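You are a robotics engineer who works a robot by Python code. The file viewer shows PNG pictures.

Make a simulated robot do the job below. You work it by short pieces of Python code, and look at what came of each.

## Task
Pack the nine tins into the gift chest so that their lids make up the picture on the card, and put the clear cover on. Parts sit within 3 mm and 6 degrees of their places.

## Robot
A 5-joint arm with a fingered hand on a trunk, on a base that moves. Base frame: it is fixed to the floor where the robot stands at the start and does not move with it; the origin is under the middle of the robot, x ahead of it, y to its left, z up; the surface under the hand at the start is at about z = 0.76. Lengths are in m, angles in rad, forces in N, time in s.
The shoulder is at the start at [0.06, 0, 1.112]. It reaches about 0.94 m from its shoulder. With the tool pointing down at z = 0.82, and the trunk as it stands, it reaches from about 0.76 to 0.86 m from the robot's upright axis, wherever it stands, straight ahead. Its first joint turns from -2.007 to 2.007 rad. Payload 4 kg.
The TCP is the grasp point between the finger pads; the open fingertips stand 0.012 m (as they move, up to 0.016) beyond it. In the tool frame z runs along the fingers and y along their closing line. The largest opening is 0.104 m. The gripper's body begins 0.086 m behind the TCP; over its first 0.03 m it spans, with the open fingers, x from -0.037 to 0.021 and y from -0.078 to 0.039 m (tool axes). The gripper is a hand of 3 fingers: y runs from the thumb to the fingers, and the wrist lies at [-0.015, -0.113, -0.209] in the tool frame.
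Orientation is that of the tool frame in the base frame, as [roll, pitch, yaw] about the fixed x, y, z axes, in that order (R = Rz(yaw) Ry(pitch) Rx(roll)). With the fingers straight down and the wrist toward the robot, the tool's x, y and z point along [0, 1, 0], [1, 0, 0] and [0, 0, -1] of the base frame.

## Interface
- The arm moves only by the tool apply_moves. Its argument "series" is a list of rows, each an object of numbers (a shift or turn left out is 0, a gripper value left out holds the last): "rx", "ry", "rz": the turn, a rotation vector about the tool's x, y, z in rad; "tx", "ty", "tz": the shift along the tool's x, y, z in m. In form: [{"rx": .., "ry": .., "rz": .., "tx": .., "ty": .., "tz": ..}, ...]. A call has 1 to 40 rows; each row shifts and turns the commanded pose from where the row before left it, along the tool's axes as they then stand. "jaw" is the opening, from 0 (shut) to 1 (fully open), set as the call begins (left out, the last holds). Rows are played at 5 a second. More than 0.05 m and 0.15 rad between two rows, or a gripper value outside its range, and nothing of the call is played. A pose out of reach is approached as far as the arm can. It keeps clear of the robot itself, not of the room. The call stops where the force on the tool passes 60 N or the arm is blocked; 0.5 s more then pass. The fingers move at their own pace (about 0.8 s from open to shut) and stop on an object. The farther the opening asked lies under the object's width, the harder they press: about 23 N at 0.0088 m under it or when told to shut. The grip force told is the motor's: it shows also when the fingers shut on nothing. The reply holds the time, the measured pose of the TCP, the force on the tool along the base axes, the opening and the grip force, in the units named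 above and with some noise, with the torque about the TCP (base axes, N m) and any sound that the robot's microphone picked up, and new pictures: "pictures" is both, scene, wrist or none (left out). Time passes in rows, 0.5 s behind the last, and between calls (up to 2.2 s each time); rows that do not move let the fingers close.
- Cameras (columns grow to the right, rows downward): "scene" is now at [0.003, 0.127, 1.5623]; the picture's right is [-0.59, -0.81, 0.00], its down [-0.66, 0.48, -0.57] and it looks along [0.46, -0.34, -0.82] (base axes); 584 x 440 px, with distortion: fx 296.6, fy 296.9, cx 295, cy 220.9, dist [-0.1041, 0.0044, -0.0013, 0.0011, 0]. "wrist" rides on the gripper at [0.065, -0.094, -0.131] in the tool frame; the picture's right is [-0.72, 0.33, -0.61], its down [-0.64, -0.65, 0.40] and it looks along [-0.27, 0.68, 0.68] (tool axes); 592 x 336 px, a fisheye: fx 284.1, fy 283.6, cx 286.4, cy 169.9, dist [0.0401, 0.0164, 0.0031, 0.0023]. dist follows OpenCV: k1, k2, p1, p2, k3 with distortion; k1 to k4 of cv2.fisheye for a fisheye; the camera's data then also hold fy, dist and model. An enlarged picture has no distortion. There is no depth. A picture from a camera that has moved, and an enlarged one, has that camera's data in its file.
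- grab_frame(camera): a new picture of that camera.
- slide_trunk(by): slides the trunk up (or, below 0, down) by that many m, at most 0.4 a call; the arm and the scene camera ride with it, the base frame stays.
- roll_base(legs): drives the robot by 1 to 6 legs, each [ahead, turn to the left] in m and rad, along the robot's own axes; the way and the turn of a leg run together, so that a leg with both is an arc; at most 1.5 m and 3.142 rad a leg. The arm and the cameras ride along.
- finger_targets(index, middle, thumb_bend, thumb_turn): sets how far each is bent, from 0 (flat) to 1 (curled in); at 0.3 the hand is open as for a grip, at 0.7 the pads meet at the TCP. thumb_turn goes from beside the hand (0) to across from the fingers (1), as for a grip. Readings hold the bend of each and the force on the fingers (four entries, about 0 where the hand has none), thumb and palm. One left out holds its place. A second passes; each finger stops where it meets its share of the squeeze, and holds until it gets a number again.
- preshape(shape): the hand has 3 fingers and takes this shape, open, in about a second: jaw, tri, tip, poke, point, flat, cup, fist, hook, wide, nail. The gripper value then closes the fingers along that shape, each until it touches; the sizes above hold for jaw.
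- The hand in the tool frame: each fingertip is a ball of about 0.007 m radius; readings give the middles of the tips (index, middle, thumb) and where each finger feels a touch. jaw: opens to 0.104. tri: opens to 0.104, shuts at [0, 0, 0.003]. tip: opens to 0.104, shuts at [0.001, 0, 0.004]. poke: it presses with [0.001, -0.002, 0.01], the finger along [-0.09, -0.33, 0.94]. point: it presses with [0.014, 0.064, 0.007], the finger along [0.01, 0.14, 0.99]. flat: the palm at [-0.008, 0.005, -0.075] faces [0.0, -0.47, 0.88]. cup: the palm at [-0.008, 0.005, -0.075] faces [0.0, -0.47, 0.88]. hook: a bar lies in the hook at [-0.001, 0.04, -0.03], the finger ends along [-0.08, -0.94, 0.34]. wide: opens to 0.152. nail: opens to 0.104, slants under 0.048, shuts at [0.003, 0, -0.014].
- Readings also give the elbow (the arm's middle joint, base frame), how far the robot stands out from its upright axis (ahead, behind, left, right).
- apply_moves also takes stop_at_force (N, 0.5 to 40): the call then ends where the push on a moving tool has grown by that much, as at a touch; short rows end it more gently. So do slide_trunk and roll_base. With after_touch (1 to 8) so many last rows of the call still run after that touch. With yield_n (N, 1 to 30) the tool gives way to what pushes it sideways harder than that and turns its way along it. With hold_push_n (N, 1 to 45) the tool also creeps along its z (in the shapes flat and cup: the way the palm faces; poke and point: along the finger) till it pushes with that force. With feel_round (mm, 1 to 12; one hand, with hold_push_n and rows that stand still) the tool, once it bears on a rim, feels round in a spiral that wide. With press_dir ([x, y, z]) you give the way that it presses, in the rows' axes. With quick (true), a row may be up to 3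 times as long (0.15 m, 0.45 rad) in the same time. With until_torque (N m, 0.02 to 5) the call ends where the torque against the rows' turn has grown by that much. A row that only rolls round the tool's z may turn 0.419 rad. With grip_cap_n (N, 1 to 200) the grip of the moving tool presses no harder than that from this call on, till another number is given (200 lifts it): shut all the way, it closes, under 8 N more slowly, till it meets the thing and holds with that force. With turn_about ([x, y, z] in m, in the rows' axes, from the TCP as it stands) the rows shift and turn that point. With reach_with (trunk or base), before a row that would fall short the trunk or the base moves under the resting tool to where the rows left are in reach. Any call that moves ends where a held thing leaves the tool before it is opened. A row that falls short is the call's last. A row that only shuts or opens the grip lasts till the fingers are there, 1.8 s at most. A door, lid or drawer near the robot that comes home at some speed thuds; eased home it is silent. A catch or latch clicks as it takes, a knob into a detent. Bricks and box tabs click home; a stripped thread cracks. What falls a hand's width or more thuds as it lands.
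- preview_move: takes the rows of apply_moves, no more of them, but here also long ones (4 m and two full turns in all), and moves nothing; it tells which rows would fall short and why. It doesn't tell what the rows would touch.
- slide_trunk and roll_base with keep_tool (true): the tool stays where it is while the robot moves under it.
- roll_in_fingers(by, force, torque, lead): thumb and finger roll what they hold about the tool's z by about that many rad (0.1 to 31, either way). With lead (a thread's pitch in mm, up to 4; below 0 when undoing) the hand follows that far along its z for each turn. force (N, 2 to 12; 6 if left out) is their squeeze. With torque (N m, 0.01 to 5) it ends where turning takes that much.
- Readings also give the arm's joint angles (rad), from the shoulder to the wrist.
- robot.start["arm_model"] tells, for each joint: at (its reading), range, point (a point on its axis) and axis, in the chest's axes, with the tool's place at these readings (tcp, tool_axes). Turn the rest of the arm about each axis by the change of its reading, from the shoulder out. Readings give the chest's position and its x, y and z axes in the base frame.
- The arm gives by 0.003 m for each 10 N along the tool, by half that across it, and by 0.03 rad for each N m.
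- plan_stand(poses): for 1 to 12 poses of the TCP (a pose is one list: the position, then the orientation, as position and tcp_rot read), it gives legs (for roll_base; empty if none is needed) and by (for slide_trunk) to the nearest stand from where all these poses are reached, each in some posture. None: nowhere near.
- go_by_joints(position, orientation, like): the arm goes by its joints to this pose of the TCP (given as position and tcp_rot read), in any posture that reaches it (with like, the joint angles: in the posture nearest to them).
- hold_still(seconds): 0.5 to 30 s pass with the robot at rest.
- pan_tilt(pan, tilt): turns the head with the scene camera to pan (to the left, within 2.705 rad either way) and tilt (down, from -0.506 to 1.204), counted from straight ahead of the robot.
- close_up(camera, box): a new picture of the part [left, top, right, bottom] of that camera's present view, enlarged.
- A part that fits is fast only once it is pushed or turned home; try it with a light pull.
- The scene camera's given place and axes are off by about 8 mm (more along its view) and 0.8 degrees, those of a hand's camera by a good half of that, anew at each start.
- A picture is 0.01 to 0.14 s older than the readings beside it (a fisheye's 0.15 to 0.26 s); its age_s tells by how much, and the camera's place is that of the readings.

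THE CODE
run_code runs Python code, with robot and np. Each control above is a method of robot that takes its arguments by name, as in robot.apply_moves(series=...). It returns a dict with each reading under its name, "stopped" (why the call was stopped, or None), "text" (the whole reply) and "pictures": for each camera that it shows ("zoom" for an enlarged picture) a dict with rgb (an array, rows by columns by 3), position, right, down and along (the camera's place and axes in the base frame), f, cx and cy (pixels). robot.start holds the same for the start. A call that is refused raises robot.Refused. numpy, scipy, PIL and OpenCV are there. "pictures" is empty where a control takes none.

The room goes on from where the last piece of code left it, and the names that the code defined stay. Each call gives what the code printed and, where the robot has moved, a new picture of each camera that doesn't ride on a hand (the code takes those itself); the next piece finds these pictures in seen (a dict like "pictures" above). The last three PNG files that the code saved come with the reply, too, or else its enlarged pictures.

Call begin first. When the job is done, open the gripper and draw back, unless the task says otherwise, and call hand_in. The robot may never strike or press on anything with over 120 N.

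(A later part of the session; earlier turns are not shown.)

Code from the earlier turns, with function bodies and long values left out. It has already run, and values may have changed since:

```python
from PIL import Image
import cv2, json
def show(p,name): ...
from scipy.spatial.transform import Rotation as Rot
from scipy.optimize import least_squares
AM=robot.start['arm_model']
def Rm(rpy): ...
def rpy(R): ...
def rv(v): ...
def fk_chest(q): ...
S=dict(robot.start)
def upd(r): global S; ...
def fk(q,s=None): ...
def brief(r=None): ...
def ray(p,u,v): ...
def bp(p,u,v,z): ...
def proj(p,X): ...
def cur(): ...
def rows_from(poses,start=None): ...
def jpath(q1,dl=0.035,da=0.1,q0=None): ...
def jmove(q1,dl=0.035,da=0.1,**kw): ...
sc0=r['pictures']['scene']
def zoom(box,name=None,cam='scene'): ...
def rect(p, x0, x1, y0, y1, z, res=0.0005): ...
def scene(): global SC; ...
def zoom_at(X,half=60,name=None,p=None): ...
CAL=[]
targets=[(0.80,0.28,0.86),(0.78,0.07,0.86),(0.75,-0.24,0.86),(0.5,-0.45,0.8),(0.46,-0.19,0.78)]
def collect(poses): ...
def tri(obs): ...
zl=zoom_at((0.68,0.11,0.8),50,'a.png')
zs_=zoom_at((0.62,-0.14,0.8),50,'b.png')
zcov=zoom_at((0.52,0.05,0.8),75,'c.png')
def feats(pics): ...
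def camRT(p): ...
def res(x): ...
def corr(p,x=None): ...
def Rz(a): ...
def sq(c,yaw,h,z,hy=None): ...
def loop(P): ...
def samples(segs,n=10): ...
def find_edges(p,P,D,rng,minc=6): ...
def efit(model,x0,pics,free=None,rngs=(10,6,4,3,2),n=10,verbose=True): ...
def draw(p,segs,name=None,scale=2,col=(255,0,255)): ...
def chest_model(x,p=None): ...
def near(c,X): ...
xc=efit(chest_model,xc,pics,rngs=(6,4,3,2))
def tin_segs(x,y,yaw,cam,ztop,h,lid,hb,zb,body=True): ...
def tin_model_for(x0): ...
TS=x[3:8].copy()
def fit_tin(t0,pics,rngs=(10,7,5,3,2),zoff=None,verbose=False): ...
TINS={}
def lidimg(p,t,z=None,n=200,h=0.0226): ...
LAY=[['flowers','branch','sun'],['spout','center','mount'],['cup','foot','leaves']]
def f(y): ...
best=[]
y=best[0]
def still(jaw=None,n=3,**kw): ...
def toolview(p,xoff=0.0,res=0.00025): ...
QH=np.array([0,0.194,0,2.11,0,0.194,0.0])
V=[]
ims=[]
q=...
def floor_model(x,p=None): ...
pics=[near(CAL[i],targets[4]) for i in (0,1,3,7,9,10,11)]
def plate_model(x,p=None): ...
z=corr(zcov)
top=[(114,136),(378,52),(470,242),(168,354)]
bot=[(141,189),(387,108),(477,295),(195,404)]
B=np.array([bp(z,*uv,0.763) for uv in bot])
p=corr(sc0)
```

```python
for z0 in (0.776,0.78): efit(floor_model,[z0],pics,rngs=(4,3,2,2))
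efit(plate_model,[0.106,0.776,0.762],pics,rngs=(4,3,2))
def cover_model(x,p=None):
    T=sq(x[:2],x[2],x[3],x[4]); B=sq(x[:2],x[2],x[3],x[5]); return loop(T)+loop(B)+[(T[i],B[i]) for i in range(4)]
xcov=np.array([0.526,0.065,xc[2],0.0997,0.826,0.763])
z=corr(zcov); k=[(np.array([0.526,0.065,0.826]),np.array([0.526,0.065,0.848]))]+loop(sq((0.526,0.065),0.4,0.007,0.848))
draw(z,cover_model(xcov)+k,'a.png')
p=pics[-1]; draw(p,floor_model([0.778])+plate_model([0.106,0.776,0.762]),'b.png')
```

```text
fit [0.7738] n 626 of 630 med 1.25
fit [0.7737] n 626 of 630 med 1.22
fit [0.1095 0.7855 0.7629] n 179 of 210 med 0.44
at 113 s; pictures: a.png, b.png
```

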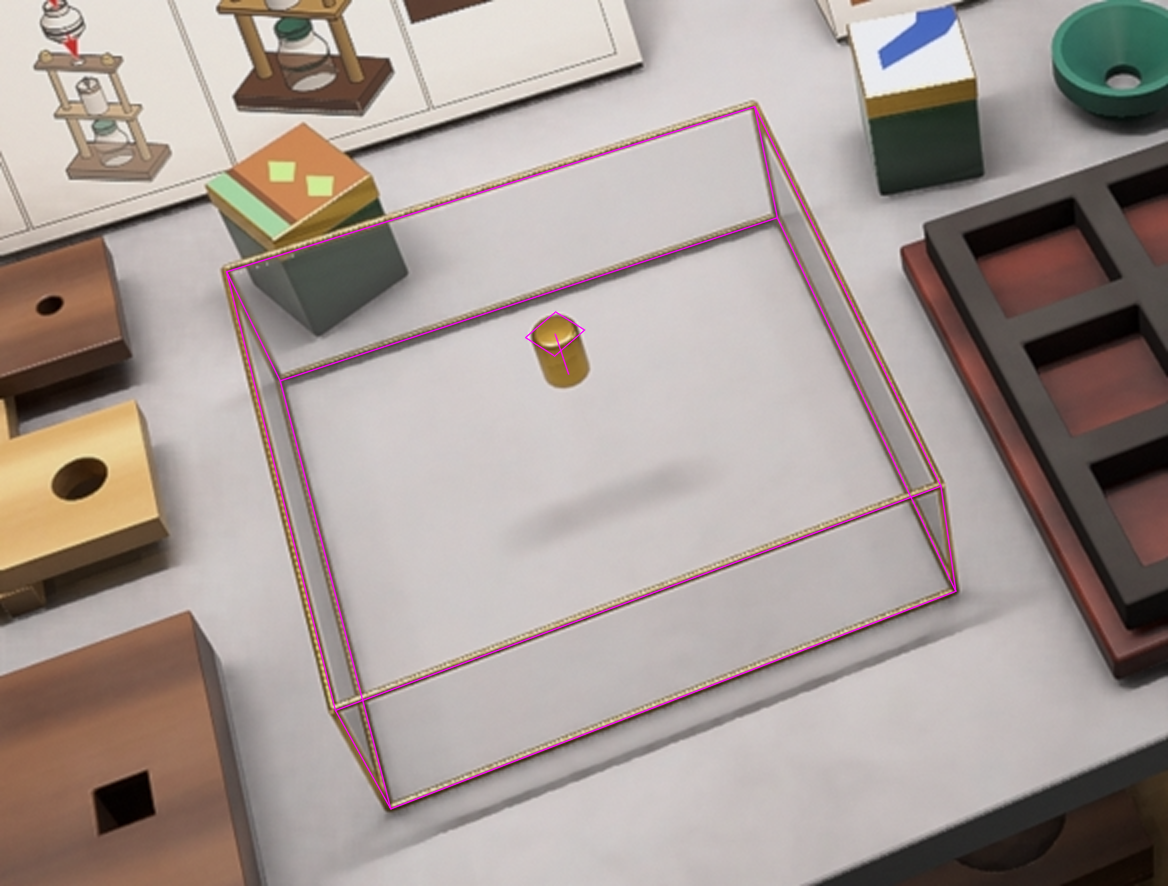

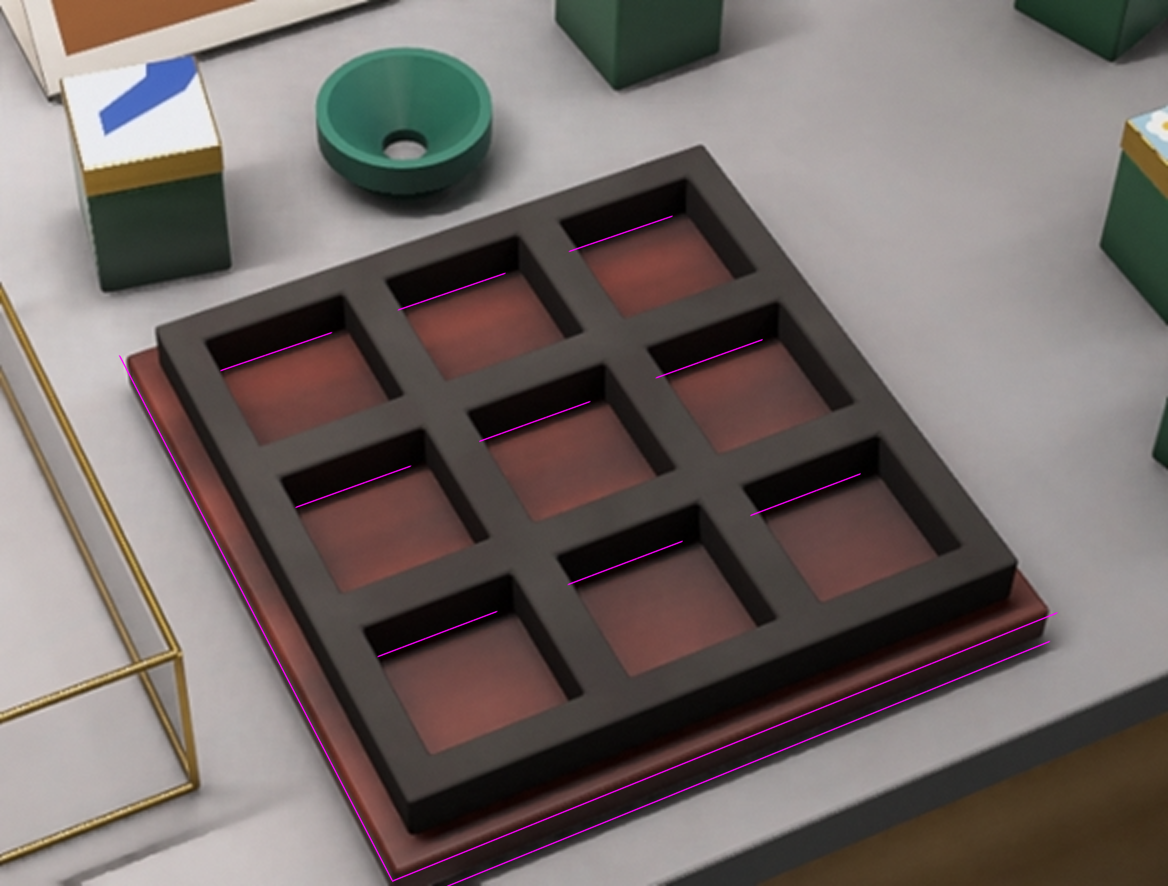

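```python
GP=np.array([0,0,0.004]); D=np.radians
_R=np.array(AM['tool_axes'],float).T; _U,_,_V=np.linalg.svd(_R); _R=_U@_V; AM['tool_axes']=_R.T.tolist()
A_T=_R.T@np.array(AM['axis'][6]); A_T/=np.linalg.norm(A_T); W_T=_R.T@(np.array(AM['point'][5])-AM['tcp']); print(A_T,W_T)
IDX=[0,1,3,5,6]; LO=np.array([-1.9,-0.3,0.1,-1.98,-2.99]); HI=np.array([1.9,2.6,2.55,1.98,2.99])
def Rt(psi,th=0.0):
    c,s=np.cos(psi),np.sin(psi); return np.array([[-s,c,0],[c,s,0],[0,0,-1]]).T@rv([0,th,0])
def wrap(a): return (a+np.pi)%(2*np.pi)-np.pi
def azim(R,flip=False):
    a=R@A_T; return wrap(np.arctan2(a[1],a[0])+(np.pi if flip else 0))
def theta_for(psi,phi,flip=False):
    from scipy.optimize import brentq
    return brentq(lambda t:wrap(azim(Rt(psi,t),flip)-phi),-1.2,1.2)
def ik(G,R,q0,s=None,off=np.zeros(3),w=(1,1,1)):
    def f(y):
        q=np.zeros(7); q[IDX]=y; p,Rq=fk(q,s)
        return np.r_[(p+off+Rq@GP-G)*200,Rot.from_matrix(Rq@R.T).as_rotvec()*w]
    r=least_squares(f,np.clip(np.array(q0,float)[IDX],LO+1e-4,HI-1e-4),bounds=(LO,HI)); q=np.zeros(7); q[IDX]=r.x
    return q,np.linalg.norm(r.fun[:3])/200,r.fun[3:]/w
def seed(R,flip,s=None):
    s=s or S; h=np.arctan2(s['chest axes'][0][1],s['chest axes'][0][0]); best=None
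    for r in np.linspace(-2.95,2.95,25):
        q=np.array([wrap(h-azim(R,flip)),0.7,0,1.5,0,1.5 if flip else 0.2,r]); e=Rot.from_matrix(fk(q,s)[1].T@R).magnitude()
        if best is None or e<best[0]: best=(e,q)
    return best[1]
def fake(B,h,z=None): return {'chest position':[B[0],B[1],z or S['chest position'][2]],'chest axes':Rz(h).T.tolist()}
def clearance(B):
    table=(0.334+0.11*B[1]-B[0])/1.006
    c=np.array([0.053,-0.606]); e=np.array([-0.105,-0.994]); t=max(0,(B-c)@e); grey=np.linalg.norm(B-c-t*e)
    wall=(0.81-0.11*B[0]-B[1])/1.006-0.06
    return np.array([table,grey,wall])
def stand(G,R,flip=False,dh=0.0,want=0.47):
    phi=azim(R,flip); W=G-R@GP+R@W_T; u=np.array([np.cos(phi),np.sin(phi)]); out=[]
    for dW in np.arange(0.36,0.675,0.005):
        h=phi+dh; B=W[:2]-dW*u-0.06*np.array([np.cos(h),np.sin(h)]); c=clearance(B)
        if c[0]>=0.35 and c[1]>=0.335 and c[2]>=0.335: out.append((abs(dW-want),dW,B,h))
    if not out: return None
    _,dW,B,h=min(out,key=lambda o:o[0]); s=fake(B,h); q,ep,er=ik(G,R,seed(R,flip,s),s)
    print('stand B',B,'h',round(np.degrees(h),1),'dW',round(dW,3),'q',q[IDX],'err',round(ep,4),np.degrees(er).round(2),'clear',clearance(B))
    return B,h
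def pocket(i,j,x=None):
    x=xc if x is None else x
    return (np.array([x[0],x[1],0])+Rz(x[2])@[(1-i)*0.061,(1-j)*0.061,0])[:2]
SLOT={k:(i,j) for i,row in enumerate(LAY) for j,k in enumerate(row)}
for k,phi,fl in (('cup',-22,0),('foot',-17,0),('center',-62,0),('sun',-63,0),('mount',-22,1)):
    t=TINS[k]; psi=t[2]-(np.pi if fl else 0); th=theta_for(psi,D(phi)); print(k,'theta',np.degrees(th))
    stand(np.r_[t[:2],0.812],Rt(psi,th)); stand(np.r_[pocket(*SLOT[k]),0.828],Rt(xc[2]-(np.pi if fl else 0),th),bool(fl))
```

```text
[-0.      0.6018  0.7986] [-0.0152 -0.1134 -0.2093]
cup theta -14.915420240319754
stand B [-0.0239 -0.0475] h -22.0 dW 0.51 q [-0.0002  0.8788  1.6854 -0.1121 -0.4166] err 0.0 [ 0.01 -0.    0.  ] clear [0.3505 0.5638 0.795 ]
stand B [-0.1947  0.1796] h -25.4 dW 0.47 q [-0.0002  0.7705  1.8573 -0.1756 -0.4166] err 0.0 [ 0.01 -0.    0.  ] clear [0.5452 0.8237 0.5879]
foot theta -18.267234290129288
stand B [-0.0537 -0.2836] h -17.0 dW 0.525 q [-0.0002  0.9135  1.619  -0.1011 -0.5016] err 0.0 [ 0.01 -0.    0.  ] clear [0.3544 0.3396 1.033 ]
stand B [-0.1845  0.1618] h -29.1 dW 0.47 q [-0.0002  0.777   1.8557 -0.2012 -0.5016] err 0.0 [ 0.01 -0.    0.  ] clear [0.533  0.8036 0.6045]
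center theta 15.4735939844163
stand B [0.006  0.2247] h -62.0 dW 0.485 q [-0.0002  0.8546  1.7812 -0.1867  0.4312] err 0.0 [ 0.   -0.01  0.01] clear [0.3506 0.8321 0.5211]
stand B [-0.1914 -0.3451] h 13.0 dW 0.47 q [-0.0002  0.791   1.8518 -0.1938  0.4312] err 0.0 [0.01 0.   0.01] clear [0.4845 0.3574 1.1092]
sun theta 11.365566794936564
stand B [0.0007 0.1838] h -63.0 dW 0.55 q [-0.0002  0.967   1.5048 -0.0017  0.3225] err 0.0 [ 0.   -0.01  0.  ] clear [0.3514 0.7916 0.5623]
stand B [-0.1739 -0.3584] h 8.1 dW 0.5 q [-0.0002  0.8327  1.7352 -0.0979  0.3225] err 0.0 [0.01 0.   0.  ] clear [0.4657 0.3359 1.1204]
mount theta -12.97318176859138
stand B [-0.174 -0.226] h -22.0 dW 0.47 q [-0.0002  0.8061  1.8475 -0.1912 -0.3655] err 0.0 [ 0.01 -0.    0.  ] clear [0.4803 0.4427 0.9888]
stand B [-0.0223 -0.0309] h -23.1 dW 0.56 q [-0.0002  0.9442  1.4719  1.4043  2.7762] err 0.0 [-0.  0.  0.] clear [0.3508 0.58   0.7784]
at 113 s; pictures: none, as the robot has not moved
```

```python
def gnow():
    p,R=cur(); return p+R@GP,R
def qnow(): return np.array(S['joint angles'],float)
def offs(): return np.array(S['position'])-fk(qnow())[0]
def play(P,**kw):
    rows=rows_from(P[1:],P[0])
    for i in range(0,len(rows),40):
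        r=upd(robot.apply_moves(series=rows[i:i+40],**kw))
        if r['stopped']: print('STOP',r['stopped']); break
    return r
def line(G,R=None,dl=0.02,da=0.07,w=(1,1,1),**kw):
    G0,R0=gnow(); R=R0 if R is None else R; q=qnow(); off=offs(); G=np.array(G,float)
    dr=Rot.from_matrix(R@R0.T).as_rotvec(); n=int(max(1,np.ceil(np.linalg.norm(G-G0)/dl),np.ceil(np.linalg.norm(dr)/da)))
    P=[fk(q)]
    for k in range(1,n+1):
        q,ep,er=ik(G0+(G-G0)*k/n,rv(dr*k/n)@R0,q,off=off,w=w); P.append(fk(q))
        if ep>0.001: raise RuntimeError(f'out of reach {ep} {q}')
    return play(P,**kw)
WP=None
def wrist():
    global WP
    WP=robot.grab_frame(camera='wrist')['pictures']['wrist']; return WP
def wzoom(P,margin=8,name=None):
    uv=proj(WP,P); a=uv.min(0)-margin; b=uv.max(0)+margin
    return zoom([max(a[0],0),max(a[1],0),min(b[0],592),min(b[1],336)],name,'wrist')
still(jaw=1.0)
WCAL=[]
for G,dpsi,th in [((0.47,-0.24,0.93),0,0),((0.50,-0.28,0.95),0,-0.5),((0.45,-0.18,0.92),0,0.4),((0.52,-0.22,1.0),0,0.0),((0.46,-0.27,0.90),0,-0.25)]:
    phi=np.arctan2(G[1],G[0]-0.06); R=Rt(phi,th); R=Rz(phi-azim(R))@R
    q,ep,er=ik(np.array(G),R,qnow()); jmove(q); upd(robot.hold_still(seconds=0.6)); wrist()
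    z=wzoom(sq(xc[:2],xc[2],0.1,xc[3])); WCAL.append(dict(p=WP,z=z,S=dict(S))); print(S['position'],z['rgb'].shape,z['f'],z['along'],WP['along'])
Image.fromarray(np.vstack([np.hstack([draw(c['p'],chest_model(xc),scale=1) for c in WCAL[:3]]),np.hstack([draw(c['p'],chest_model(xc),scale=1) for c in WCAL[2:]])])).save('a.png')
draw(WCAL[-1]['z'],chest_model(xc),'b.png')
```

```text
[0.4731, -0.2396, 0.933] (592, 592, 3) 411.5 [ 0.445  -0.5901 -0.6735] [ 0.445  -0.5901 -0.6735]
[0.5007, -0.2781, 0.9554] (592, 592, 3) 309.6 [ 0.6934 -0.5444 -0.4721] [ 0.6934 -0.5444 -0.4721]
[0.4487, -0.1796, 0.9241] (592, 592, 3) 508.4 [ 0.4045 -0.5668 -0.7178] [ 0.4045 -0.5668 -0.7178]
[0.5218, -0.2175, 1.0047] (592, 592, 3) 421.2 [ 0.4933 -0.5485 -0.6751] [ 0.4933 -0.5485 -0.6751]
[0.4594, -0.2684, 0.9064] (592, 592, 3) 334.4 [ 0.5409 -0.5982 -0.5912] [ 0.5409 -0.5982 -0.5912]
at 133 s; pictures: scene, a.png, b.png
```

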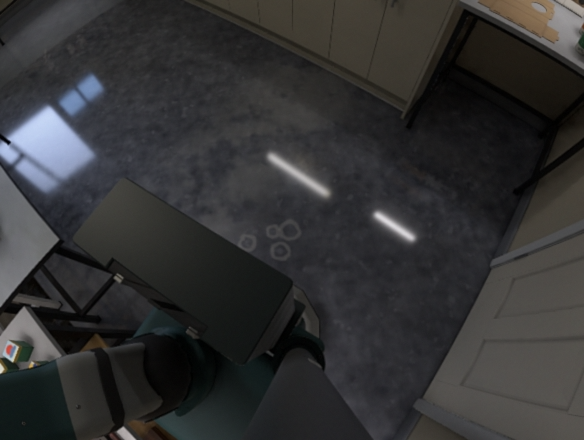

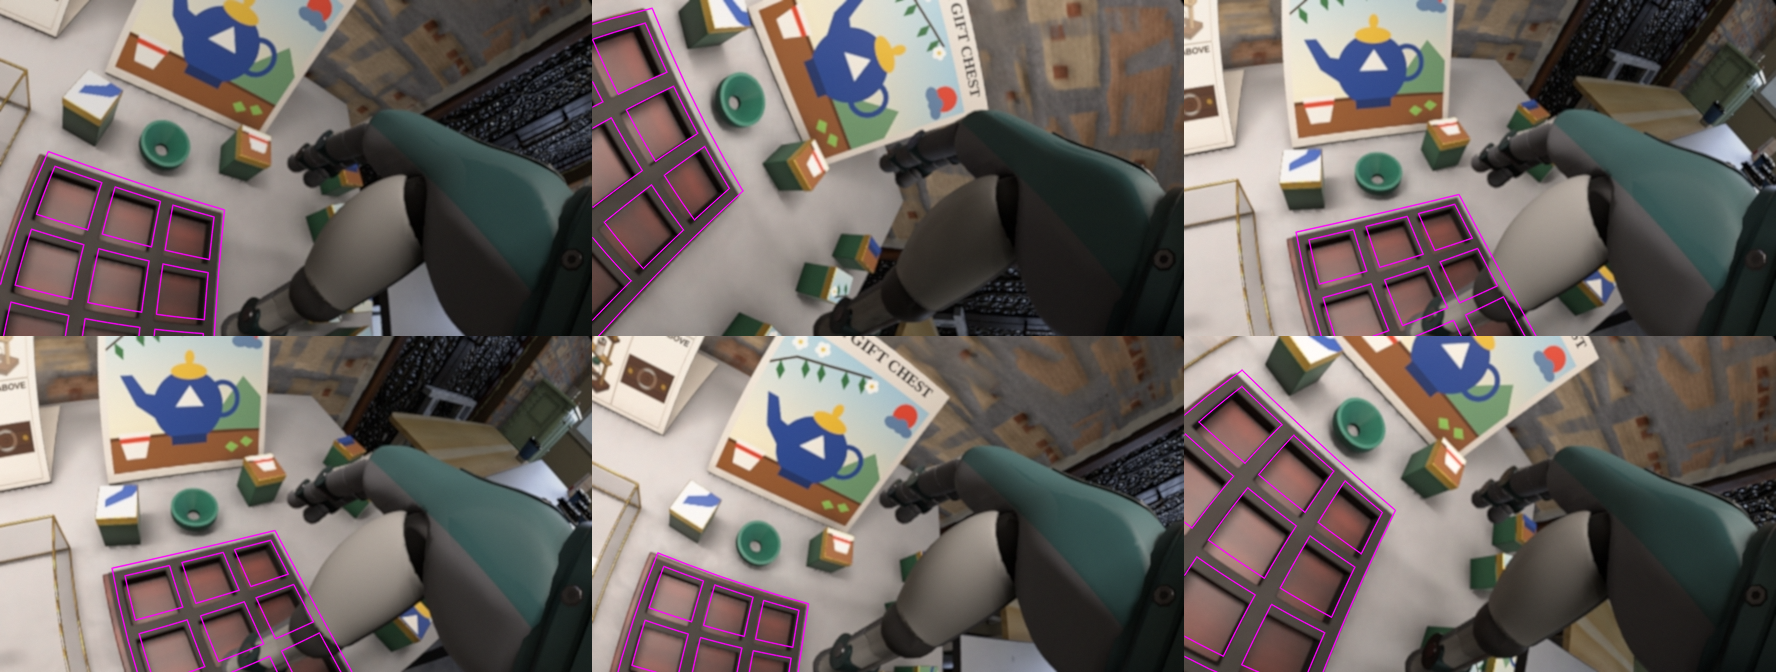

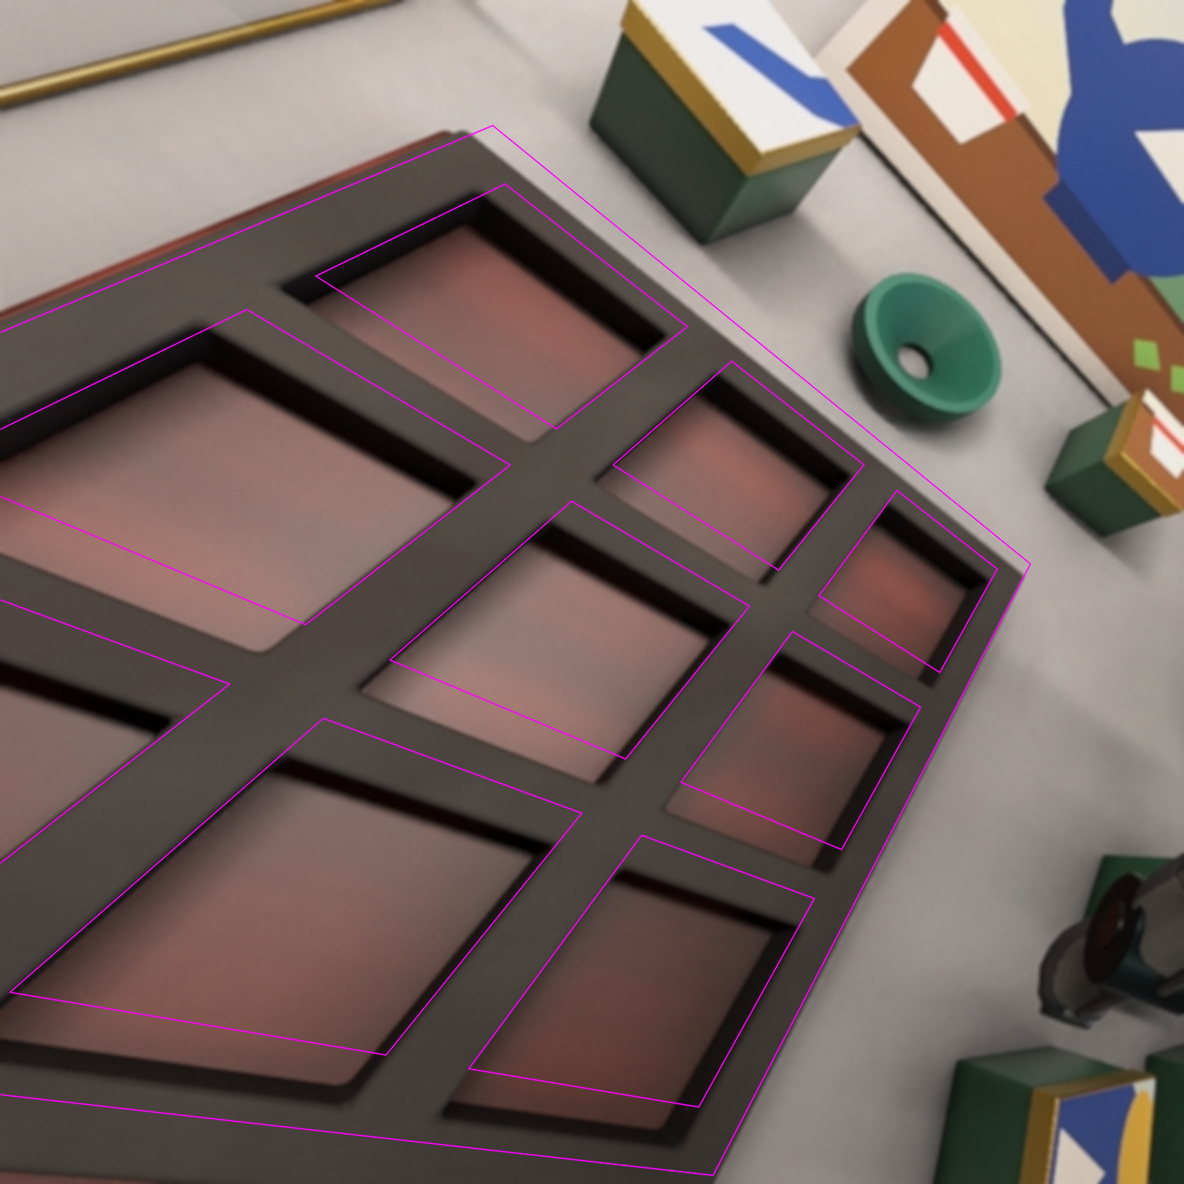

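```python
z=WCAL[-1]['z']
pts={(0,0):[(478,193),(668,340),(530,443),(280,289)],(1,1):[(550,521),(732,627),(598,784),(358,690)],(1,2):[(780,653),(908,728),(830,873),(665,807)],(2,2):[(620,868),(797,926),(680,1147),(440,1115)]}
P3=np.vstack([sq(pocket(*k),xc[2],xc[5],xc[3]) for k in pts]); UV=(np.vstack([v for v in pts.values()])+0.5)/2-0.5
s=least_squares(lambda x:(proj(corr(z,x),P3)-UV).ravel(),np.zeros(6),x_scale=0.01); print(s.x,abs(s.fun).max()); XW=s.x
def camfit(x,pics,rngs=(4,3,2,2)):
    P,Dd=samples(chest_model(xc),8)
    for rng in rngs:
        obs=[]
        for p in pics:
            q=corr(p,x); e,n,ok=find_edges(q,P,Dd,rng); c=(P-q['position'])@q['along']; obs.append((e,n,ok&(c>0.03)))
        f=lambda x:np.concatenate([(((proj(corr(p,x),P)-e)*n).sum(1))[ok] for p,(e,n,ok) in zip(pics,obs)])
        s=least_squares(f,x,loss='cauchy',f_scale=0.5,x_scale=0.01); x=s.x
    print(x,len(s.fun),np.median(abs(s.fun))); return x
XW=camfit(XW,[c['z'] for c in WCAL])
for c in WCAL:
    efit(chest_model,xc,[corr(c['z'],XW)],free=[0,1,2,3],rngs=(4,3,2))
draw(corr(WCAL[2]['z'],XW),chest_model(xc),'b.png',scale=1)
```

```text
[ 0.006   0.0281  0.0002 -0.0039 -0.0043  0.0006] 3.1912038303626673
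[-0.0054  0.0046 -0.0025 -0.0007 -0.0059  0.0053] 1335 0.49004213571234617
fit [ 0.446  -0.168  -0.1144  0.795   0.061   0.0237  0.0963] n 372 of 400 med 0.25
fit [ 0.4461 -0.168  -0.1136  0.7941  0.061   0.0237  0.0963] n 281 of 400 med 0.23
fit [ 0.4459 -0.1677 -0.1123  0.7951  0.061   0.0237  0.0963] n 314 of 400 med 0.23
fit [ 0.446  -0.1679 -0.1137  0.7946  0.061   0.0237  0.0963] n 361 of 400 med 0.25
fit [ 0.4454 -0.1681 -0.1143  0.7944  0.061   0.0237  0.0963] n 337 of 400 med 0.24
at 133 s; pictures: b.png
```

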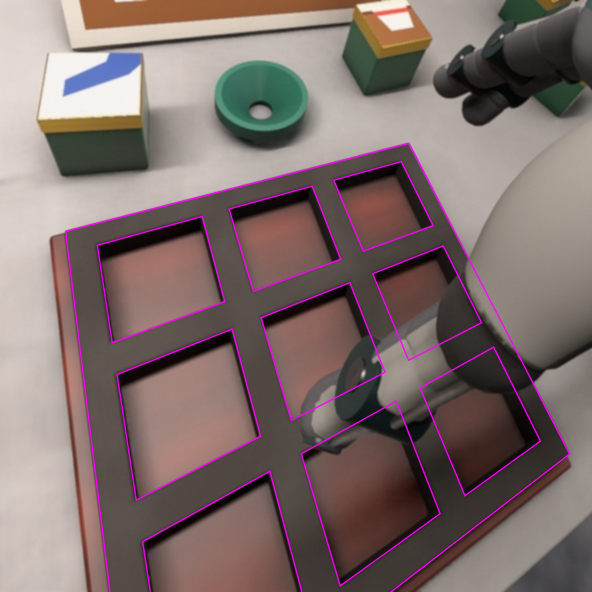

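```python
def best_theta(G,psi,flip=False):
    Sx=np.array(S['chest position'])[:2]+0.06*np.array(S['chest axes'][0])[:2]
    th=theta_for(psi,np.arctan2(*(np.array(G[:2])-Sx)[::-1]),flip); q=seed(Rt(psi,th),flip)
    s=least_squares(lambda t:ik(G,Rt(psi,t[0]),q,off=offs())[2],[th],diff_step=1e-3); return s.x[0]
def look(X):
    c=np.array(S['chest position']); h=np.arctan2(S['chest axes'][0][1],S['chest axes'][0][0]); o=c+Rz(h)@[0,0.15,0.45]; d=np.array(X)-o
    upd(robot.pan_tilt(pan=float(wrap(np.arctan2(d[1],d[0])-h)),tilt=float(min(1.2,np.arctan2(-d[2],np.hypot(*d[:2]))))))
def settle(G,R,tol=0.0006,tolr=0.006,n=3,w=(1,1,1)):
    for _ in range(n):
        G0,R0=gnow(); q,ep,er=ik(G,R,qnow(),off=offs(),w=w); dr=Rot.from_matrix(fk(q)[1]@fk(qnow())[1].T).magnitude()
        if np.linalg.norm(G0-G)<tol and dr<tolr: break
        line(G,R,w=w)
    G0,R0=gnow(); print('at',G0,'err mm',((G0-G)*1000).round(1),'rot deg',np.degrees(Rot.from_matrix(R0@R.T).as_rotvec()).round(2))
def tin_box(t,zoff=0): return np.vstack([sq(t[:2],t[2],0.024,TS[0]+zoff),sq(t[:2],t[2],0.024,TS[4]+zoff)])
def wtin(t,name=None,zoff=0):
    wrist(); z=corr(wzoom(tin_box(t,zoff),14),XW); t2=fit_tin(t,[z],rngs=(14,10,6,4,3),zoff=zoff,verbose=True)
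    x=np.r_[t2,TS]; x[3]+=zoff; x[7]+=zoff
    if name: draw(z,tin_model_for(x)(x,z),name,scale=1)
    print('moved mm',((t2-t)[:2]*1000).round(1),'deg',np.degrees(t2[2]-t[2]).round(2)); return t2
TS=np.array([0.819,0.0223,0.0112,0.0215,0.762])
ZG=0.812
k='cup'; t=TINS[k]; G=np.r_[t[:2],ZG]; th=best_theta(G,t[2]); R=Rt(t[2],th); print(np.degrees(th))
look(G); still(jaw=0.6)
line(G+[0,0,0.09],R); settle(G+[0,0,0.04],R)
t2=wtin(t,'a.png'); show(WP,'b.png')
```

```text
-20.72618294199324
at [ 0.6154 -0.3049  0.8517] err mm [-0.3  2.4 -0.3] rot deg [ 0.21 -0.1  -0.31]
fit [ 0.6168 -0.3076 -0.0521  0.819   0.0223  0.0112  0.0215  0.762 ] n 70 of 80 med 0.25
moved mm [ 1.1 -0.2] deg 0.15
at 144 s; pictures: scene, a.png, b.png
```

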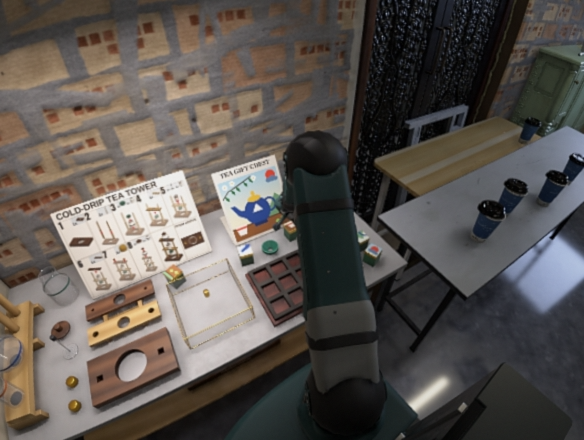

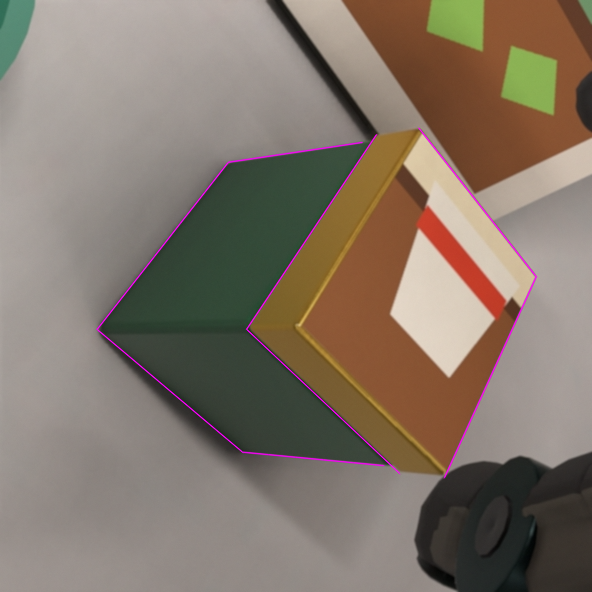

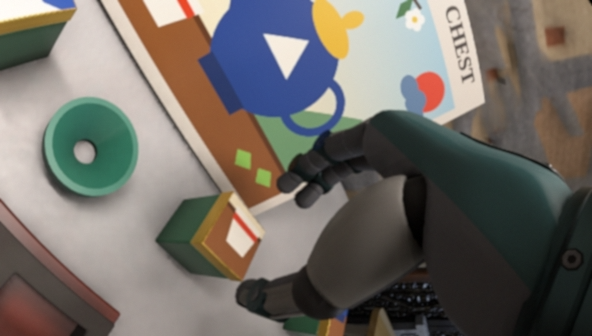

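```python
def nudge(d,n=1,extra=0,**kw):
    p,R=cur(); t=R.T@np.array(d)/n
    return upd(robot.apply_moves(series=[dict(tx=float(t[0]),ty=float(t[1]),tz=float(t[2]))]*n+[{}]*extra,**kw))
for i in range(3):
    upd(robot.hold_still(seconds=0.5)); print('hold',S['position'],S['tcp_rot'],S['joint angles'])
Gt=G+[0,0,0.04]
for i in range(6):
    line(Gt,R); print(((gnow()[0]-Gt)*1000).round(1),np.degrees(Rot.from_matrix(gnow()[1]@R.T).as_rotvec()).round(2),S['joint angles'],S['chest position'])
    upd(robot.hold_still(seconds=0.5)); print('   ',((gnow()[0]-Gt)*1000).round(1))
```

```text
hold [0.6155, -0.3035, 0.8555] [3.137, 0.359, 1.51] [0.494, 0.796, 0.0, 1.724, 0.0, -0.108, -0.555]
hold [0.6154, -0.3035, 0.8555] [3.137, 0.359, 1.51] [0.494, 0.796, 0.0, 1.724, 0.0, -0.108, -0.555]
hold [0.6155, -0.3035, 0.8555] [3.137, 0.359, 1.51] [0.494, 0.796, 0.0, 1.724, 0.0, -0.108, -0.555]
[ 0.2 -2.6 -0.8] [-0.41  0.16  0.23] [0.496, 0.798, 0.0, 1.719, 0.0, -0.101, -0.569] [-0.0001, -0.0004, 1.1109]
    [ 0.2 -2.6 -0.8]
[-0.6 -0.5  1.1] [-0.06  0.2   0.21] [0.494, 0.792, 0.0, 1.724, 0.0, -0.103, -0.567] [-0.0001, -0.0004, 1.1109]
    [-0.6 -0.5  1.1]
[-0.6  1.8 -0.9] [ 0.27 -0.1  -0.2 ] [0.492, 0.794, 0.0, 1.724, 0.0, -0.105, -0.553] [-0.0001, -0.0004, 1.1109]
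    [-0.7  1.8 -0.9]
[0.  0.3 1. ] [ 0.27  0.02 -0.18] [0.494, 0.794, 0.0, 1.721, 0.0, -0.103, -0.555] [-0.0002, -0.0004, 1.1109]
    [0.1 0.2 1.1]
[ 0.5 -0.9  0.7] [0.12 0.45 0.23] [0.494, 0.799, 0.0, 1.709, 0.0, -0.084, -0.567] [-0.0, -0.0005, 1.1109]
    [ 0.4 -0.8  0.8]
[-0.2  0.8 -1.8] [ 0.14 -0.25 -0.19] [0.494, 0.799, 0.0, 1.719, 0.0, -0.106, -0.555] [-0.0002, -0.0004, 1.1109]
    [-0.2  0.7 -1.9]
at 151 s; pictures: scene
```

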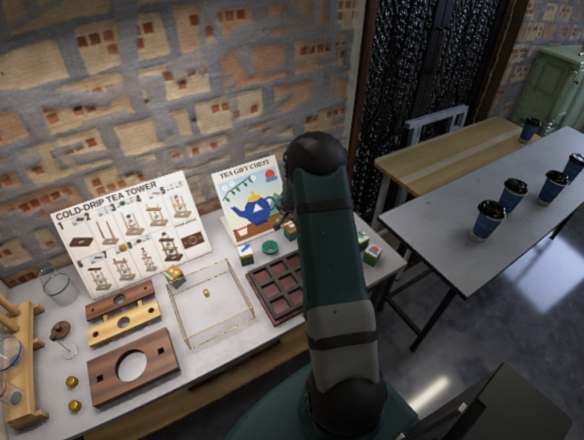

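```python
def settle(G,R,tol=0.0008,tolz=0.0012,tolr=0.012,n=7,w=(1,1,1),quiet=False,**kw):
    for i in range(n):
        G0,R0=gnow(); q,ep,er=ik(G,R,qnow(),off=offs(),w=w); dr=Rot.from_matrix(fk(q)[1]@fk(qnow())[1].T).magnitude(); e=G-G0
        if np.linalg.norm(e[:2])<tol and abs(e[2])<tolz and dr<tolr: break
        if np.linalg.norm(e)>0.004 or dr>0.02: r=line(G,R,w=w,dl=0.008,**kw)
        elif dr>tolr: r=line(G0+e*0.5,rv(0.5*Rot.from_matrix(R@R0.T).as_rotvec())@R0,w=w,**kw)
        else: r=nudge(e*0.5,**kw)
        if r['stopped']: break
    G0,R0=gnow()
    if not quiet: print('at',G0,'err mm',((G0-G)*1000).round(1),'rot deg',np.degrees(Rot.from_matrix(R0@R.T).as_rotvec()).round(2),'tries',i)
def hand(): print('grip',S['grip_width'],S['gripper_force'],'ff',S['finger forces'],'tips',S['fingertips'],'F',S['force'])
t=(t+t2)/2; G=np.r_[t[:2],ZG]
settle(G+[0,0,0.02],R)
r=line(G,R,dl=0.005,stop_at_force=6); settle(G,R); hand()
still(jaw=0.47,n=3); hand()
r=still(jaw=0.0,n=5,grip_cap_n=12); print(r['text'])
wrist(); show(WP,'a.png')
```

```text
at [ 0.615  -0.3072  0.8311] err mm [-1.2  0.2 -0.9] rot deg [-0.18  0.2   0.21] tries 6
at [ 0.6168 -0.308   0.8124] err mm [ 0.6 -0.6  0.4] rot deg [-0.18  0.15  0.29] tries 1
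grip 0.0627 0.0 ff [0.1, 0.0, 0.0, 0.1, 0.1, 0.0] tips [[0.0081, 0.0383, 0.0032], [-0.0095, 0.0376, 0.0041], [0.0002, -0.0386, 0.0031]] F [-0.5, -0.6, -0.1]
grip 0.0488 0.1 ff [0.0, 0.0, 0.0, 0.1, 0.1, 0.1] tips [[0.0094, 0.0311, 0.0039], [-0.0087, 0.0318, 0.0035], [-0.0002, -0.0329, 0.0022]] F [0.3, 1.0, 0.3]
time_s: 159.3
position: [0.6169, -0.3065, 0.8162]
tcp_rot: [-3.139, 0.364, 1.521]
force: [0.2, 0.4, 0.6]
mean force: [0.1, 0.1, 0.09]
torque: [-0.04, 0.0, 0.0]
grip_width: 0.0411
gripper_force: 11.9
shape: tri
bend: [0.55, 0.55, 0.53, 1.0]
finger forces: [5.4, 5.3, 0.1, 0.1, 10.7, 0.0]
fingertips: [[0.0079, 0.0271, 0.0039], [-0.0084, 0.0278, 0.0037], [-0.0001, -0.0288, 0.002]]
touch: [[0.0082, 0.0222, 0.0045], [-0.0082, 0.0213, 0.0039], [-0.0003, -0.0237, 0.0032]]
joint angles: [0.492, 0.887, 0.0, 1.693, 0.0, -0.164, -0.565]
elbow: [0.3136, -0.1388, 1.2963]
joints allow a turn about the tool's z of: [0.0, 0.0]
trunk travel left (down, up): [-0.625, 0.365]
robot x, y, heading: [-0.0043, 0.0021, -0.001]
stands out: [0.68, 0.286, 0.326, 0.327]
chest position: [-0.0002, -0.0004, 1.1109]
chest axes: [[1.0, 0.0, 0.0], [0.0, 1.0, 0.0], [0.0, 0.0, 1.0]]
head pan, tilt: [-0.641, 0.773]
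at 159 s; pictures: scene, a.png
```

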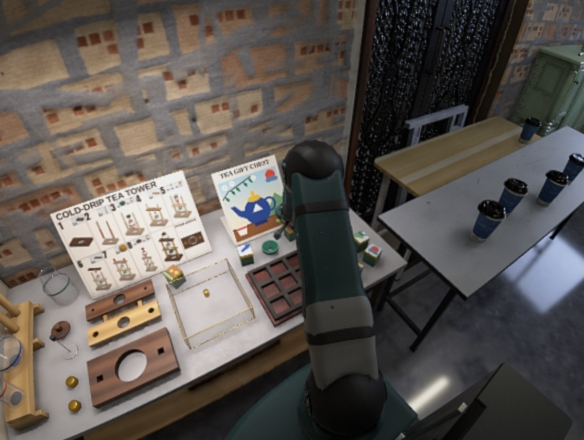

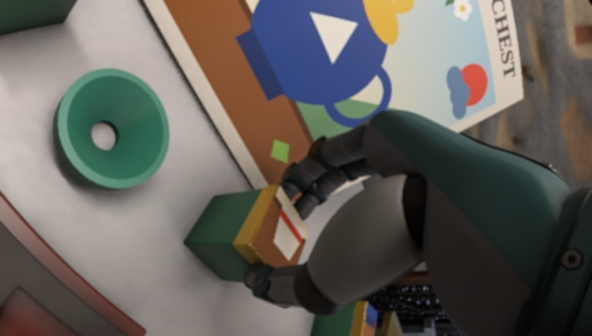

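```python
# wrist camera in the tool frame
_t=[];_r=[]
for c in WCAL:
    p0=np.array(c['S']['position']); R0=Rm(c['S']['tcp_rot']); Rc,tc=camRT(c['p']); _t.append(R0.T@(tc-p0)); _r.append(R0.T@Rc)
print(np.array(_t)); CT=np.mean(_t,0); CR=Rot.from_matrix(_r).mean().as_matrix()
def in_tool(z):
    q=dict(z); q['position']=CT; q['right'],q['down'],q['along']=CR.T; q.pop('_g',None); return corr(q,XW)
def held_model_for(p0,R0):
    cache={}
    def model(x,p):
        Rr=R0@rv(x[3:6]); o=p0+R0@x[:3]; cam=Rr.T@(np.array(p['position'])-o)
        T,L,B0,B1,vis=tin_segs(0,0,0,cam,0,TS[1],TS[2],TS[3],TS[4]-TS[0]); vis=cache.setdefault(id(p),vis); segs=[]
        for i in range(4):
            j=(i+1)%4
            if vis[i]<0.0: segs.append((T[i],T[j]))
            if vis[i]>0.1: segs+=[(L[i],L[j]),(B0[i],B0[j])]
            if vis[i]*vis[j]<0 or min(vis[i],vis[j])>0.1: segs.append((B0[j],B1[j]))
        return [(o+Rr@a,o+Rr@b) for a,b in segs]
    return model
def held(H,name=None,rngs=(12,8,5,3,3),free=range(6)):
    # H = (lid centre, axes) of the tin in the tool frame
    wrist(); p0,R0=H; P=(tin_box([0,0,0],-TS[0]))@R0.T+p0; uv=proj(in_tool(WP),P); a=uv.min(0)-8; b=uv.max(0)+8
    z=in_tool(zoom([max(a[0],0),max(a[1],0),min(b[0],592),min(b[1],336)],None,'wrist'))
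    m=held_model_for(p0,R0); x=efit(m,np.zeros(6),[z],free=free,rngs=rngs,n=14,verbose=False)
    print('held change mm',(x[:3]*1000).round(1),'deg',np.degrees(x[3:]).round(2))
    if name: draw(z,m(x,z),name,scale=1)
    return p0+R0@x[:3],R0@rv(x[3:])
def H_from(t):
    p,R=cur(); return R.T@(np.r_[t[:2],TS[0]]-p),R.T@Rz(t[2])
H0=H_from(t); Ha=held(H0,'a.png',free=[0,1,5]); Hb=held(Ha)
G0,R0=gnow(); line(G0+[0,0,0.015],dl=0.005); line(G0+[0,0,0.10]); still(n=4); hand(); print(S.get('mean force'))
H=held(Hb,'b.png'); print(Ha[0],Hb[0],H[0])
```

```text
[[ 0.0633 -0.0944 -0.1337]
 [ 0.0647 -0.0941 -0.1322]
 [ 0.0647 -0.0925 -0.1325]
 [ 0.0634 -0.0929 -0.1317]
 [ 0.0638 -0.093  -0.1317]]
held change mm [-0.  -0.9  0. ] deg [ 0.   0.  -1.1]
held change mm [-0.2  0.5  0.6] deg [-0.04  0.82  0.4 ]
grip 0.041 11.5 ff [5.3, 5.3, 0.1, 0.0, 10.6, 0.1] tips [[0.0079, 0.0271, 0.0039], [-0.0084, 0.0278, 0.0037], [-0.0001, -0.0288, 0.002]] F [0.1, 0.1, -0.9]
[-0.14, 0.3, -0.75]
held change mm [-0.1  0.1  0.1] deg [-0.6  -0.16 -0.  ]
[-0.0028 -0.0006 -0.0019] [-0.0024 -0.0009 -0.0027] [-0.0024 -0.001  -0.0028]
at 163 s; pictures: scene, a.png, b.png
```

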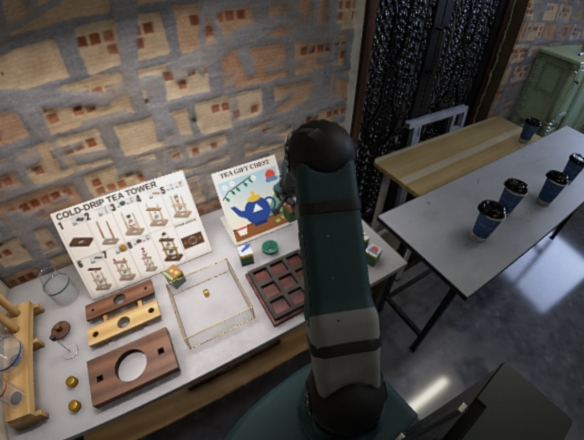

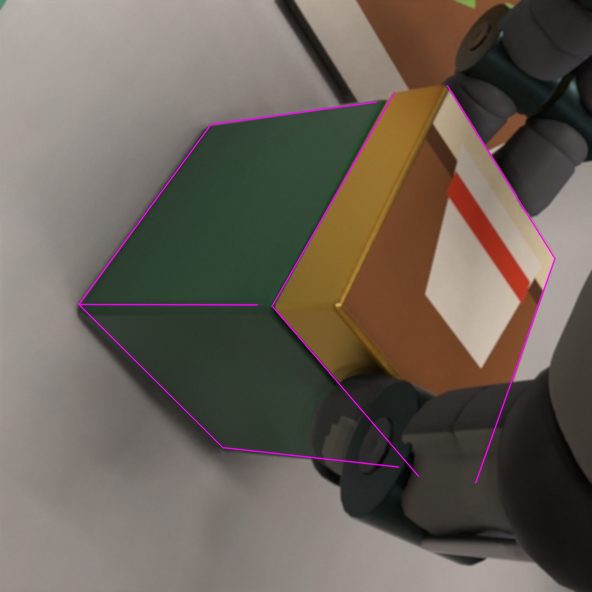

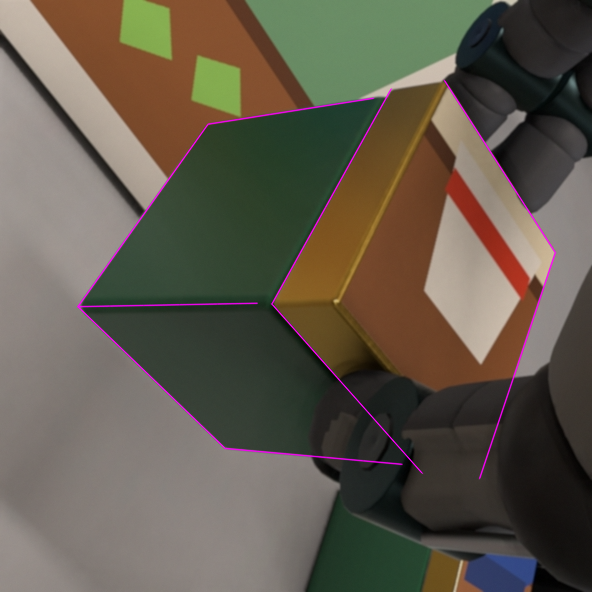

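```python
def base():
    return np.array(S['chest position'][:2]),np.arctan2(S['chest axes'][0][1],S['chest axes'][0][0])
def carry(z=0.99):
    G0,R0=gnow()
    if G0[2]<0.9: line([G0[0],G0[1],0.92])
    G0,R0=gnow(); B,h=base(); Sx=B+0.06*np.array([np.cos(h),np.sin(h)]); q=qnow(); phi=h-q[0]; u=np.array([np.cos(phi),np.sin(phi)])
    W=G0-R0@GP+R0@W_T; flip=(R0@A_T)[:2]@u<0; d=(W[:2]-Sx)@u; G1=G0.copy(); G1[:2]+=u*((0.46 if flip else 0.36)-d); G1[2]=z
    line(G1,R0,dl=0.03)
    q=qnow()
    if abs(q[0])>0.15: q[0]=0; jmove(q)
def drive(B1,h1,tol=0.008):
    B,h=base(); legs=[]
    if clearance(B)[0]<0.345 and abs(h)<0.6: legs.append([-0.03,0.0]); B=B-0.03*np.array([np.cos(h),np.sin(h)])
    d=np.array(B1)-B; L=np.linalg.norm(d)
    if L>tol:
        a=np.arctan2(d[1],d[0])
        if not(-2.4<a<0.74): a=wrap(a+np.pi); L=-L
        for s in np.linspace(0,1,21):
            c=clearance(B+d*s)
            if c.min()<0.33: raise RuntimeError(f'path {B+d*s} {c}')
        legs+=[[0.0,float(wrap(a-h))],[float(L),0.0]]; h=a
    legs.append([0.0,float(wrap(h1-h))]); legs=[l for l in legs if abs(l[0])+abs(l[1])>0.003]
    r=upd(robot.roll_base(legs=legs)); B,h=base()
    print('drove',np.round(legs,3).tolist(),r['stopped'],'err mm',((B-B1)*1000).round(1),'deg',np.degrees(wrap(h-h1)).round(2),'odo',S['robot x, y, heading'],'chest',B,round(h,4))
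    if r['stopped']: raise RuntimeError(r['text'])
    return r
def tool_for(H,xy,yaw,ztop):
    Rw=Rz(yaw)@H[1].T; p=np.r_[xy,ztop]-Rw@H[0]; return p+Rw@GP,Rw
ZF=0.777; ZSEAT=ZF+0.057
Gp,Rp=tool_for(H,pocket(*SLOT['cup']),xc[2],ZSEAT); B1,h1=stand(Gp,Rp,want=0.42)
carry(); brief(); r=drive(B1,h1); print(r['text'])
look(np.r_[xc[:2],0.79]); scene(); z=corr(zoom_at(np.r_[xc[:2],0.79],62)); x2=efit(chest_model,xc,[z],free=[0,1,2],rngs=(14,10,6,4,3,2)); print(((x2-xc)*1000)[:3]); draw(z,chest_model(x2),'a.png',scale=1)
```

```text
stand B [-0.131   0.2104] h -30.1 dW 0.42 q [-0.0002  0.709   2.0384 -0.3382 -0.5433] err 0.0 [ 0.01 -0.    0.01] clear [0.4853 0.8369 0.5504]
STOP stopped in row 4: the held thing left the tool; the commanded pose is now the measured one
{'stopped': None, 'time_s': 166.2, 'position': [0.6476, -0.0071, 0.9415], 'tcp_rot': [3.138, 0.37, 2.012], 'force': [0.2, 0.3, 0.3], 'grip_width': 0.0, 'gripper_force': 12.4, 'joint angles': [0.003, 0.517, 0.0, 1.922, 0.0, -0.028, -0.572], 'robot x, y, heading': [-0.0043, 0.0021, -0.001]}
drove [[-0.03, 0.0], [0.0, -1.125], [-0.233, 0.0], [0.0, 0.6]] None err mm [-0.1 -1.4] deg 0.25 odo [-0.1312, 0.2077, -0.52] chest [-0.1311  0.209 ] -0.5205
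time_s: 172.9
position: [0.4266, -0.1195, 0.9419]
tcp_rot: [3.141, 0.368, 1.493]
force: [0.3, -0.8, -0.5]
torque: [0.0, 0.01, 0.0]
grip_width: 0.0
gripper_force: 11.6
shape: tri
bend: [0.7, 0.71, 0.71, 1.0]
finger forces: [0.0, 0.0, 0.1, 0.0, 0.0, 0.0]
fingertips: [[0.0085, 0.0023, 0.004], [-0.01, 0.0016, 0.0029], [0.0006, -0.0036, 0.0021]]
joint angles: [0.002, 0.518, 0.0, 1.92, 0.0, -0.028, -0.571]
elbow: [0.0945, 0.0776, 1.3837]
trunk travel left (down, up): [-0.625, 0.365]
robot x, y, heading: [-0.1312, 0.2077, -0.52]
stands out: [0.689, 0.286, 0.326, 0.326]
chest position: [-0.1311, 0.209, 1.1115]
chest axes: [[0.8676, -0.4973, -0.0001], [0.4973, 0.8676, 0.0001], [0.0, -0.0001, 1.0]]
head pan, tilt: [-0.641, 0.773]
fit [ 0.4461 -0.1675 -0.1135  0.7943  0.061   0.0237  0.0963] n 377 of 400 med 0.01
[0.1999 0.4824 0.3805]
at 174 s; pictures: scene, a.png
```

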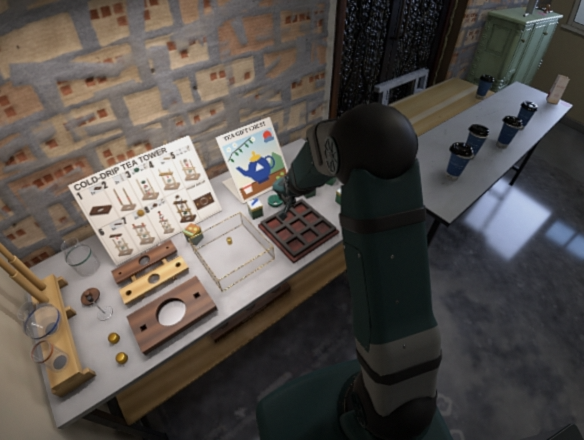

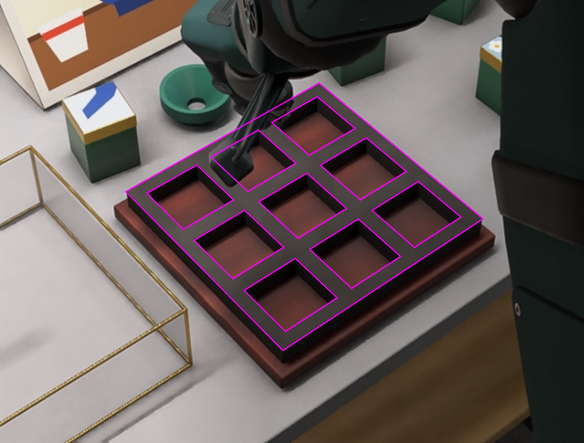

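```python
class Stop(Exception): pass
def play(P,ok_stop=False,**kw):
    rows=rows_from(P[1:],P[0])
    for i in range(0,len(rows),40):
        r=upd(robot.apply_moves(series=rows[i:i+40],**kw))
        if 'sound' in r['text'] or 'heard' in r['text']: print([l for l in r['text'].split('\n') if 'sound' in l or 'heard' in l])
        if r['stopped']:
            print('STOP',r['stopped'],S['position'],S['force'])
            if not ok_stop or 'left the tool' in r['stopped']: raise Stop(r['stopped'])
            break
    return r
def jmove(q1,dl=0.035,da=0.1,**kw): return play(jpath(q1,dl,da),**kw)
still(jaw=0.6,n=3)
q=qnow(); q[0]=0.55; jmove(q)
scene(); z=corr(zoom_at((0.56,-0.3,0.79),70,'a.png'))
```

```text
at 179 s; pictures: scene, a.png
```

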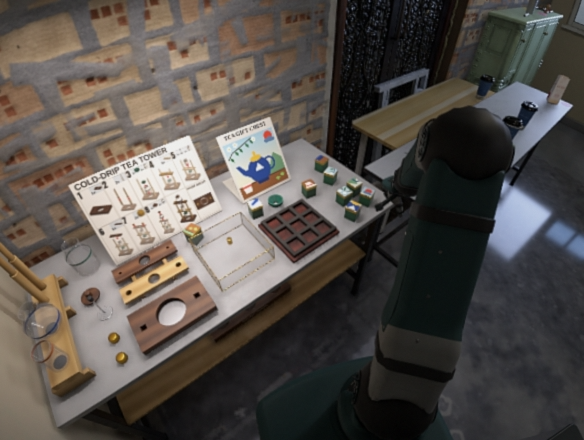

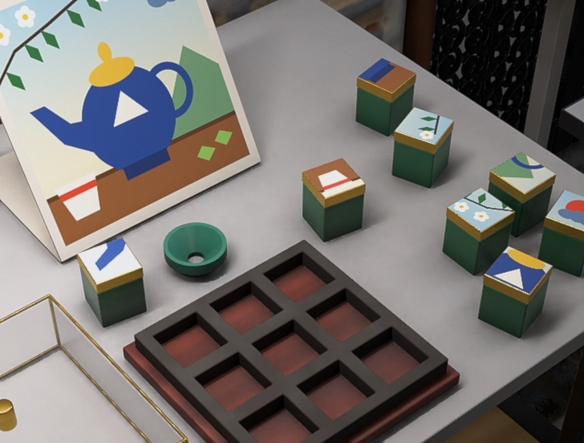

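```python
P=np.array([bp(z,*uv,TS[0]) for uv in [(303,171),(345,158),(366,184),(322,200)]]); print(P)
d=P[3]+P[2]-P[0]-P[1]; t=np.r_[P.mean(0)[:2],np.arctan2(d[1],d[0])]
TINS['cup']=fit_tin(t,[z],verbose=True); print(TINS['cup'],np.degrees(TINS['cup'][2]))
for k in ('foot','branch','flowers','center','spout'):
    print(k,((fit_tin(TINS[k],[z])-TINS[k])*1000).round(1))
Image.fromarray(lidimg(z,TINS['cup'])).save('a.png')
```

```text
[[ 0.5786 -0.3233  0.819 ]
 [ 0.563  -0.3657  0.819 ]
 [ 0.5227 -0.3511  0.819 ]
 [ 0.5369 -0.3054  0.819 ]]
fit [ 0.5512 -0.3364  2.8345  0.819   0.0223  0.0112  0.0215  0.762 ] n 80 of 80 med 0.01
[ 0.5512 -0.3364  2.8345] 162.4063535787956
foot [-0.1 -0.   0.8]
branch [-0.1 -0.1 -0.9]
flowers [-0.3 -0.  -0.3]
center [-0.  -0.1  7.4]
spout [ 0.   0.6 10.5]
at 179 s; pictures: a.png
```

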